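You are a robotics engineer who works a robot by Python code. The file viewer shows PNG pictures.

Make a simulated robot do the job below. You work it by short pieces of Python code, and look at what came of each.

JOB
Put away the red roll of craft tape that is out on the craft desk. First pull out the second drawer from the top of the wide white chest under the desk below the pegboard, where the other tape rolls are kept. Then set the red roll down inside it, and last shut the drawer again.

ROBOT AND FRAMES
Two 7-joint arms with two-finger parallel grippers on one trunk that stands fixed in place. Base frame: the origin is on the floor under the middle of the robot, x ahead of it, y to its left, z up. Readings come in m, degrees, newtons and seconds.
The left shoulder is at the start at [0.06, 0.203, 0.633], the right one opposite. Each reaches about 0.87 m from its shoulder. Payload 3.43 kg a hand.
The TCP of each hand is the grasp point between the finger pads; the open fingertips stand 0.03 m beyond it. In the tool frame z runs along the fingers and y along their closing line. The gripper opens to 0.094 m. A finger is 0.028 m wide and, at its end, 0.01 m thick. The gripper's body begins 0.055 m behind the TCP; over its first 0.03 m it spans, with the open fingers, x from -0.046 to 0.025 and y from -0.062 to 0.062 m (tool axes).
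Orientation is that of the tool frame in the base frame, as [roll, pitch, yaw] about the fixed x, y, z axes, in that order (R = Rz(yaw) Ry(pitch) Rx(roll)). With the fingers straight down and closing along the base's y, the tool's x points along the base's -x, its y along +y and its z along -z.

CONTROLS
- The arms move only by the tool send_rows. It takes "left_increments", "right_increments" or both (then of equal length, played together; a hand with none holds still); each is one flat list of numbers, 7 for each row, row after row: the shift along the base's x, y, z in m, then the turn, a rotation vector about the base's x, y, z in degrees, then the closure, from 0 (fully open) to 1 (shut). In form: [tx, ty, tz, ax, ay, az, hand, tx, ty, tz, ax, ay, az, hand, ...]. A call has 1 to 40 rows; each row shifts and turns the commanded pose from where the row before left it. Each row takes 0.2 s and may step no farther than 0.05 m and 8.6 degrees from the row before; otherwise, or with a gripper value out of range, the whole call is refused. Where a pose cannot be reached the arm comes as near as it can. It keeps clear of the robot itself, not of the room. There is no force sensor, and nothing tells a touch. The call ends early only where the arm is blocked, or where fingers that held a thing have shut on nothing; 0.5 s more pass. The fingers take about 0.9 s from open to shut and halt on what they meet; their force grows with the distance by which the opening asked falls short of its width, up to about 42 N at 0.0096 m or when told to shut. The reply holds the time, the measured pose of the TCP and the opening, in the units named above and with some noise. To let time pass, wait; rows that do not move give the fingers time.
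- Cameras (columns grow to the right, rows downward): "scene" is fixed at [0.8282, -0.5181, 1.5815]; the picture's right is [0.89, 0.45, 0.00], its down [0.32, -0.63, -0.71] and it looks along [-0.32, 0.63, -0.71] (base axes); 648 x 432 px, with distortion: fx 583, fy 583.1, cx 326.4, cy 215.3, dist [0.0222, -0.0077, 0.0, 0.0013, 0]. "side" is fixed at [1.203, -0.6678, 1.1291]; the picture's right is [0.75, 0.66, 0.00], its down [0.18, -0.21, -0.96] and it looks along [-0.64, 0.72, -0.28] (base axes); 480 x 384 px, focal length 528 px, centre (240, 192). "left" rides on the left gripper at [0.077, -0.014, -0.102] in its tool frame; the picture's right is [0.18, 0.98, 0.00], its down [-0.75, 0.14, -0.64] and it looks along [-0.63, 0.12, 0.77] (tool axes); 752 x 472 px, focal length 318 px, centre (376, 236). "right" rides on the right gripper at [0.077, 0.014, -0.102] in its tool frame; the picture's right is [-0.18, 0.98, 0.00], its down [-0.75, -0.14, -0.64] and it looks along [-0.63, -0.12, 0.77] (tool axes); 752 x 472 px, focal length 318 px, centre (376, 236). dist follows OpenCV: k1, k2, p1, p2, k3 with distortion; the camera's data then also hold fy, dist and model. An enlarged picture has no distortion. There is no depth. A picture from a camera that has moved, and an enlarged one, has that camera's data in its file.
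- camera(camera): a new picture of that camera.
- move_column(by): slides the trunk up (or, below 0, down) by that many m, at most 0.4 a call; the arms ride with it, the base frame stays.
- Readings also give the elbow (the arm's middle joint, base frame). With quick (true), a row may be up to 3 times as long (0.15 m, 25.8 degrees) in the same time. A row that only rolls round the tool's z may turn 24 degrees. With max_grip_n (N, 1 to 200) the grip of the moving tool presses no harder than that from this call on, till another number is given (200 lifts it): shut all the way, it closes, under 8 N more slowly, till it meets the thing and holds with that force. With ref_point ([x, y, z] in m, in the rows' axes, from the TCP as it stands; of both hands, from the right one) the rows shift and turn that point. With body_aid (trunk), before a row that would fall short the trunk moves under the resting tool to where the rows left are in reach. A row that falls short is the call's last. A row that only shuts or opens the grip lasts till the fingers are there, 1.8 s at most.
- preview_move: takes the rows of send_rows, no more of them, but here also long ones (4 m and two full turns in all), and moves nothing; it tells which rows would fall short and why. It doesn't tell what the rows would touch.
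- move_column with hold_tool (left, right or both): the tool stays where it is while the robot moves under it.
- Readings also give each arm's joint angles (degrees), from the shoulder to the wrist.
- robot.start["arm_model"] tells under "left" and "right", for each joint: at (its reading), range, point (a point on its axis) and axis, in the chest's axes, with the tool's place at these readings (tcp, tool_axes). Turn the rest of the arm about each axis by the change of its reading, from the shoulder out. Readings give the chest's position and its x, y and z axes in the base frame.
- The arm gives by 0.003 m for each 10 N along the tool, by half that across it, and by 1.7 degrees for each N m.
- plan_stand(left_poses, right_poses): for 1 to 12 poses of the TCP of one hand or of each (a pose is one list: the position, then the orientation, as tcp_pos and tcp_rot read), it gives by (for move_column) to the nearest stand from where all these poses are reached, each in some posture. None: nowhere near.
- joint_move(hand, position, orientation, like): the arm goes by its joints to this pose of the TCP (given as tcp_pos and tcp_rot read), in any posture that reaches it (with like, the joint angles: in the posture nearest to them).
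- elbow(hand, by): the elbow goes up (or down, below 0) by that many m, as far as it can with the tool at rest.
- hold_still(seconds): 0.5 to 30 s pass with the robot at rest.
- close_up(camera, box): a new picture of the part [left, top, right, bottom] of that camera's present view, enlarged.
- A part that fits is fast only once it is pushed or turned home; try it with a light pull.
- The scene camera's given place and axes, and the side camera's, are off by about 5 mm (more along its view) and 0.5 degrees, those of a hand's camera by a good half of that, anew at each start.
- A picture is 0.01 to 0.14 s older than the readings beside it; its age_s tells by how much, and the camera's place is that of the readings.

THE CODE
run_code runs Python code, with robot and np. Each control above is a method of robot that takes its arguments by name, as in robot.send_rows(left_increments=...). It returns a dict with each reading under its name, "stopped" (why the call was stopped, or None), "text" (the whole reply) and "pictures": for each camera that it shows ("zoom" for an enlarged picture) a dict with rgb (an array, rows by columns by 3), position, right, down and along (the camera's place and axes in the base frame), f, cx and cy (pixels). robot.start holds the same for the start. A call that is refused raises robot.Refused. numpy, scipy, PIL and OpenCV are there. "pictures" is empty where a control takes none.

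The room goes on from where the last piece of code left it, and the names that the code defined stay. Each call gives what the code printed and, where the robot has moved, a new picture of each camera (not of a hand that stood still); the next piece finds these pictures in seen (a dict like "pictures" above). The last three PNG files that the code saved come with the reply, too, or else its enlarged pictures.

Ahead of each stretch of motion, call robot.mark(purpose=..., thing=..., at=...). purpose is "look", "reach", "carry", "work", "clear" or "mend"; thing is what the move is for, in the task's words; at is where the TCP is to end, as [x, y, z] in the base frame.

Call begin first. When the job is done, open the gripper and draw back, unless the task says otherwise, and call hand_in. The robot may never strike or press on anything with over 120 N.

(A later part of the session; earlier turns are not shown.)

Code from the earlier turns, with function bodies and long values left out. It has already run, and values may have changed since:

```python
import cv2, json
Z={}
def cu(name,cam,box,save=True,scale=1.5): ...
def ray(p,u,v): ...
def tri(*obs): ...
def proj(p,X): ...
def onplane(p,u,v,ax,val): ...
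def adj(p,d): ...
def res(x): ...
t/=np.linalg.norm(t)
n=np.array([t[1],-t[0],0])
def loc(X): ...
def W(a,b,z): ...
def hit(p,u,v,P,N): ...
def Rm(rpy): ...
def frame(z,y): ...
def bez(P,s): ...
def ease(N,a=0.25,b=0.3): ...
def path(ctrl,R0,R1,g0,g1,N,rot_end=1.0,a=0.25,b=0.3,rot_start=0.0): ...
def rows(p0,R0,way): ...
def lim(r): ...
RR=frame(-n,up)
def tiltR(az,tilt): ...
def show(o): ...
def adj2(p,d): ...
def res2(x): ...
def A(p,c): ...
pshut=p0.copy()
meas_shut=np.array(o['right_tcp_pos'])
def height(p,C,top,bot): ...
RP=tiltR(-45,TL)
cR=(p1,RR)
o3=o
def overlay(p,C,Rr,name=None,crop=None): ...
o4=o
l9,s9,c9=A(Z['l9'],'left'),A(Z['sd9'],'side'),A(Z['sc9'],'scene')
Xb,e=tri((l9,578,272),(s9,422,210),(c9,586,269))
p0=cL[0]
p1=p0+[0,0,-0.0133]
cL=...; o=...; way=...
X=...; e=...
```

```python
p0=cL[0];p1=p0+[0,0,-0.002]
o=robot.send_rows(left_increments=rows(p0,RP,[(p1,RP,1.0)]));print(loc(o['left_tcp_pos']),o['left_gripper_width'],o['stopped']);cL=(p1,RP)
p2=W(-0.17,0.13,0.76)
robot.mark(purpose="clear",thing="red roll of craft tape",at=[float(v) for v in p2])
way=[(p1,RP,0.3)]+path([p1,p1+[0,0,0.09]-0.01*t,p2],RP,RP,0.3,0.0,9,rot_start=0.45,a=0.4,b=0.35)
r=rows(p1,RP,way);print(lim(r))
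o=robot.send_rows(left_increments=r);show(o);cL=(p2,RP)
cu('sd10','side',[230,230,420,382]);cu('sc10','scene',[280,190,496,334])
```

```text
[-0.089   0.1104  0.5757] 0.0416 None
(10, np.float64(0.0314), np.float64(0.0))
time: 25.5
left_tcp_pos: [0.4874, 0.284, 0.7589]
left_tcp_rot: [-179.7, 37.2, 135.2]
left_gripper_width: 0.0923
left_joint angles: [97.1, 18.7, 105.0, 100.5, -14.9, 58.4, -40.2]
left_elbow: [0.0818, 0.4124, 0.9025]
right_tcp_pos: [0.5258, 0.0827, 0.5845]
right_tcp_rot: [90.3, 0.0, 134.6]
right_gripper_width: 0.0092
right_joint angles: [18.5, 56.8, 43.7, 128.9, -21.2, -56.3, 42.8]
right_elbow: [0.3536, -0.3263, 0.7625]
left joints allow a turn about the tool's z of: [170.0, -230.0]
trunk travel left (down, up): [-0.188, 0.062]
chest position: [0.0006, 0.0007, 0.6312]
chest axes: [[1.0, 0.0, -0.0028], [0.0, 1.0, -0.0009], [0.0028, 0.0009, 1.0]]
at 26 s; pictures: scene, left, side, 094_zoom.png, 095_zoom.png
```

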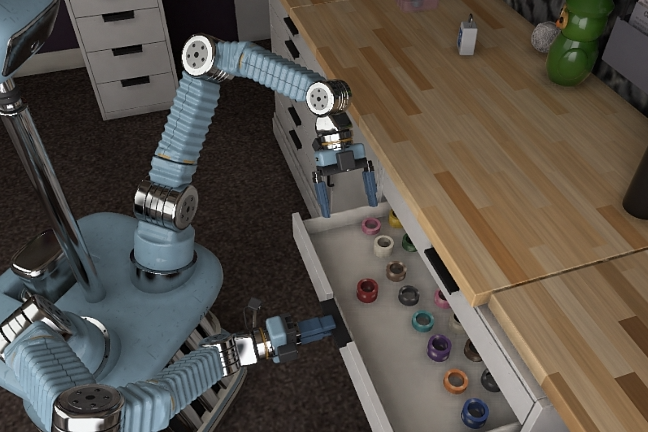

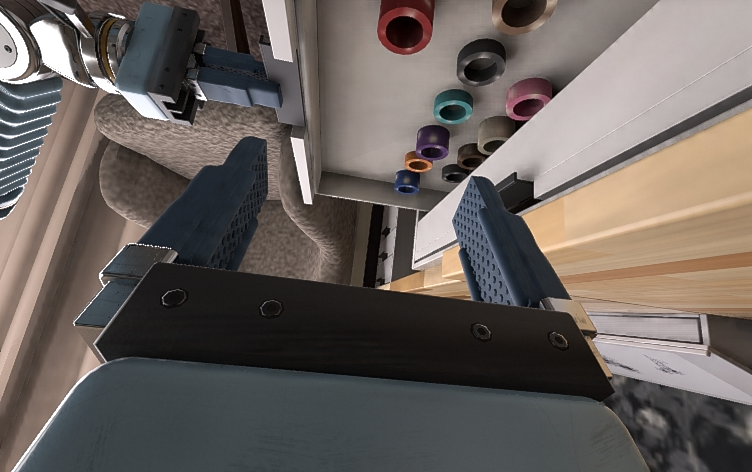

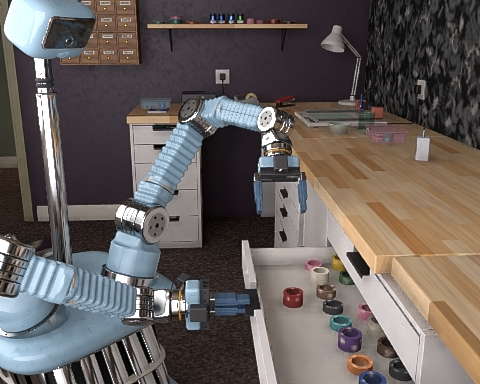

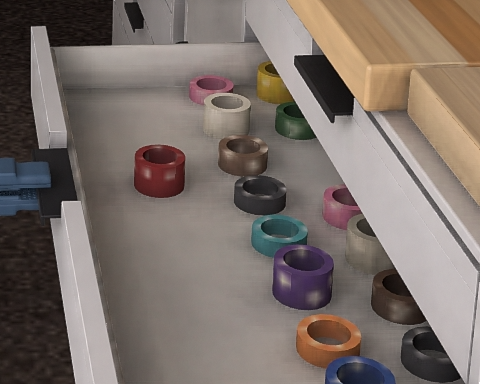

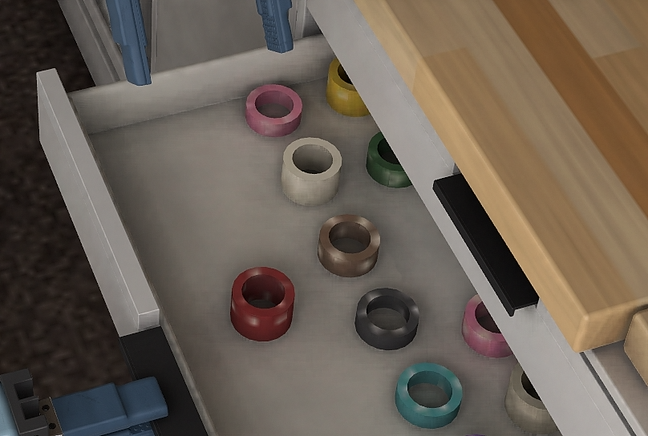

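```python
p0=cR[0];p1=pshut-0.0015*n
robot.mark(purpose="work",thing="second drawer from the top: push it shut",at=[float(v) for v in p1])
r=rows(p0,RR,path([p0,p1],RR,RR,1,1,16,a=0.3,b=0.45));print(lim(r))
o=robot.send_rows(right_increments=r);show(o);cR=(p1,RR)
print(loc(o['right_tcp_pos']),loc(meas_shut))
cu('sd12','side',[300,265,400,345]);cu('sc12','scene',[385,260,493,332])
```

```text
(16, np.float64(0.02), np.float64(0.0))
time: 29.0
left_tcp_pos: [0.4876, 0.284, 0.7588]
left_tcp_rot: [-179.7, 37.2, 135.2]
left_gripper_width: 0.0923
left_joint angles: [97.2, 18.7, 105.1, 100.6, -14.9, 58.4, -40.2]
left_elbow: [0.0818, 0.4124, 0.9025]
right_tcp_pos: [0.6906, 0.2438, 0.5848]
right_tcp_rot: [90.1, 0.0, 135.0]
right_gripper_width: 0.0092
right_joint angles: [-4.9, 78.6, 43.0, 74.0, -20.1, -30.8, 44.8]
right_elbow: [0.3983, -0.1643, 0.6918]
right joints allow a turn about the tool's z of: [230.0, -350.0]
trunk travel left (down, up): [-0.188, 0.062]
chest position: [0.0008, 0.0011, 0.6311]
chest axes: [[1.0, 0.0, -0.0032], [0.0, 1.0, -0.0016], [0.0032, 0.0016, 1.0]]
[0.0022 0.0158 0.5848] [0.0008 0.0153 0.5849]
at 29 s; pictures: scene, right, side, 098_zoom.png, 099_zoom.png
```

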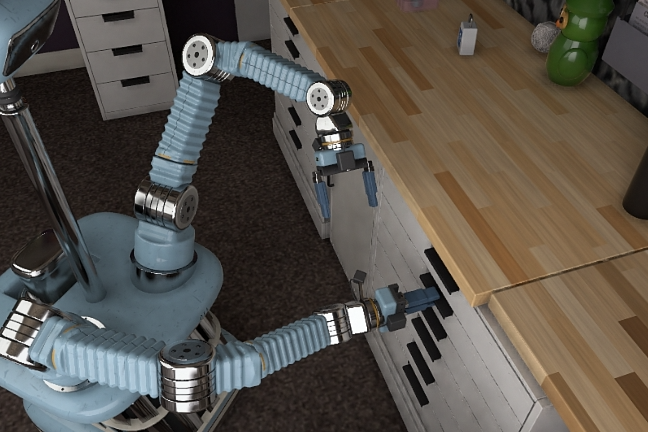

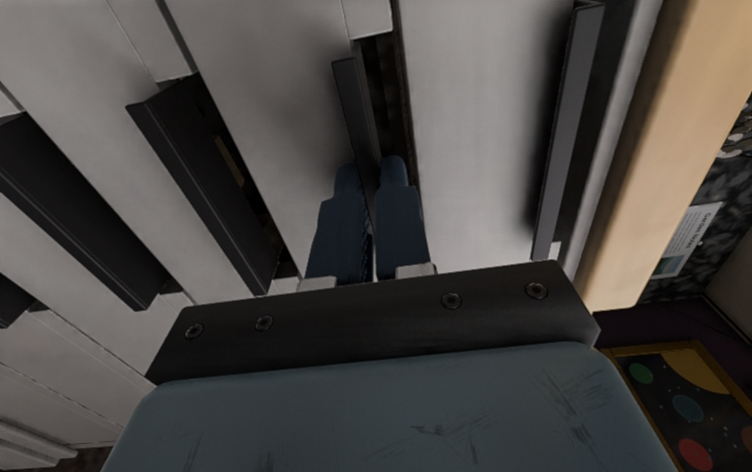

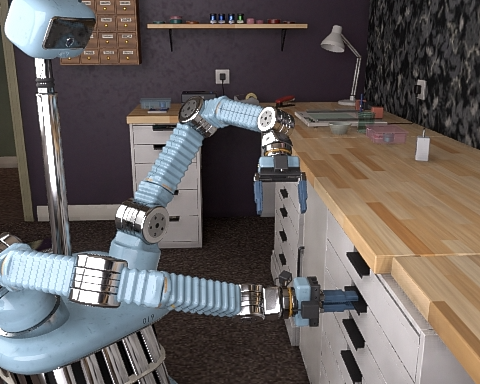

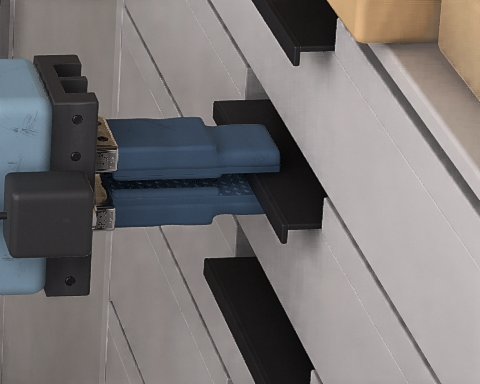

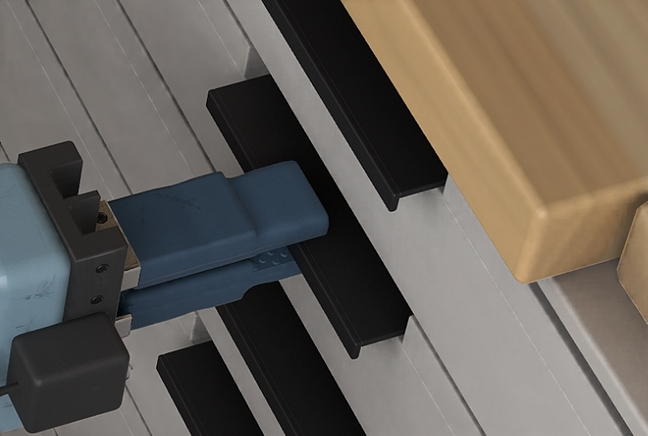

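```python
p0=cR[0];pa=p0+0.003*n;p1=p0+0.14*n
robot.mark(purpose="clear",thing="pull of the second drawer from the top",at=[float(v) for v in p1])
way=[(p0,RR,0.68)]+path([p0,p1],RR,RR,0.68,0.0,8,rot_start=0.15,a=0.4,b=0.35)
r=rows(p0,RR,way);print(lim(r))
o=robot.send_rows(right_increments=r);show(o);cR=(p1,RR)
cu('sd13','side',[320,240,420,320]);cu('sc13','scene',[385,260,493,332])
for k,k0,bx in(('sd13','sd_h',(110,210,232,370)),('sc13','sc_h2',(320,290,415,370))):
    a_=Z[k0]['rgb'][bx[1]:bx[3],bx[0]:bx[2]];m=cv2.matchTemplate(Z[k]['rgb'],a_,cv2.TM_CCOEFF_NORMED);_,mx,_,ml=cv2.minMaxLoc(m);print(k,mx,ml[0]-bx[0],ml[1]-bx[1])
```

```text
(9, np.float64(0.0239), np.float64(0.0))
time: 32.0
left_tcp_pos: [0.4874, 0.284, 0.7588]
left_tcp_rot: [-179.7, 37.2, 135.2]
left_gripper_width: 0.0923
left_joint angles: [96.9, 18.7, 104.8, 100.5, -14.9, 58.4, -40.3]
left_elbow: [0.0825, 0.4141, 0.9046]
right_tcp_pos: [0.5942, 0.1473, 0.5848]
right_tcp_rot: [90.4, 0.0, 135.0]
right_gripper_width: 0.0939
right_joint angles: [9.2, 64.3, 43.2, 109.7, -18.5, -47.4, 42.5]
right_elbow: [0.3812, -0.2717, 0.7412]
right joints allow a turn about the tool's z of: [220.0, -330.0]
trunk travel left (down, up): [-0.188, 0.062]
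chest position: [0.0004, 0.0008, 0.6312]
chest axes: [[1.0, 0.0, -0.0025], [0.0, 1.0, -0.0011], [0.0025, 0.0011, 1.0]]
sd13 0.9987465739250183 0 0
sc13 0.9994426369667053 0 0
at 32 s; pictures: scene, right, side, 102_zoom.png, 103_zoom.png
```

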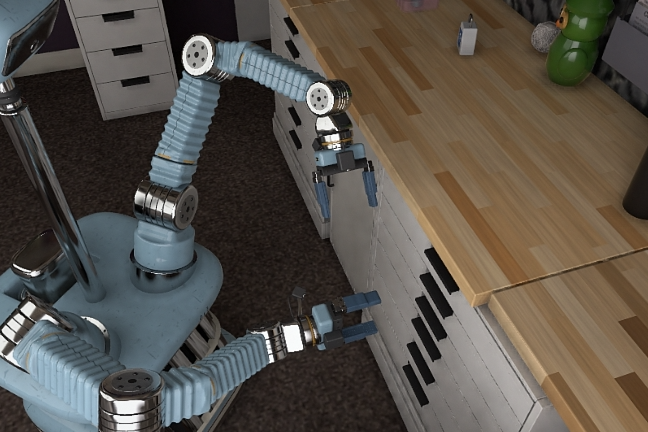

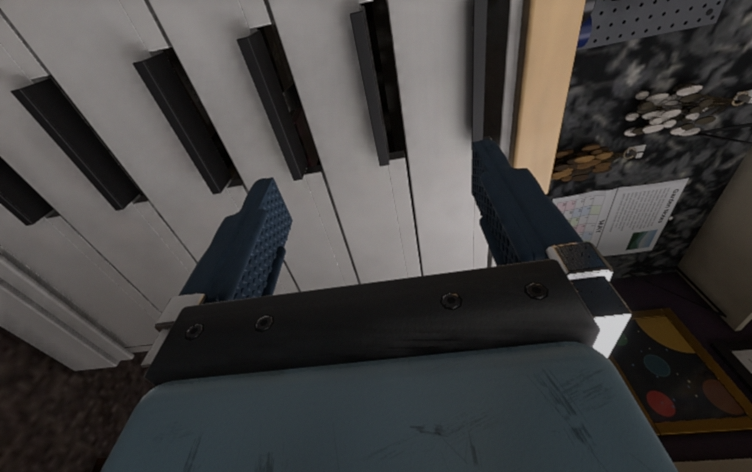

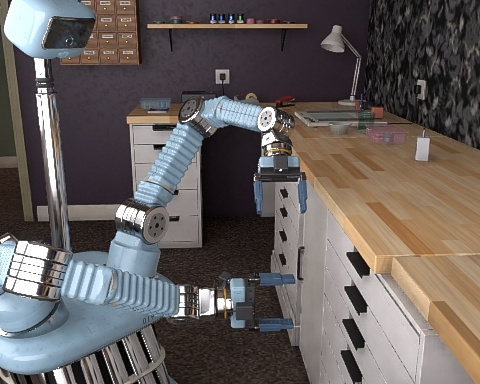

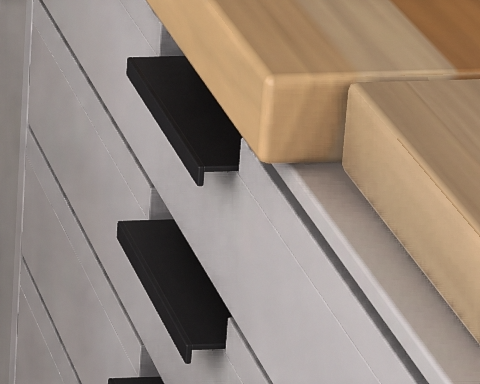

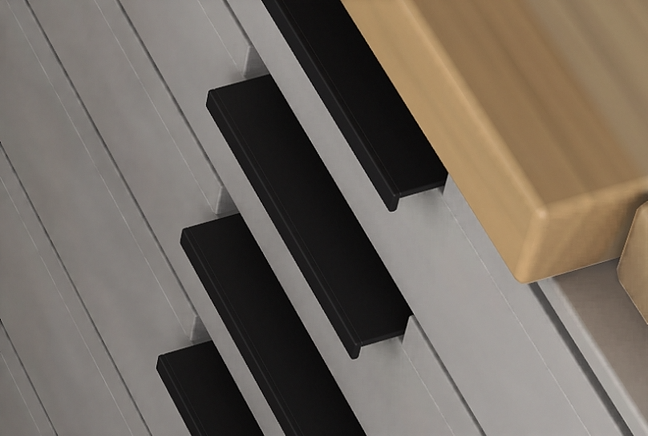

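Request:
hand_in()

```text
Handed in.
```

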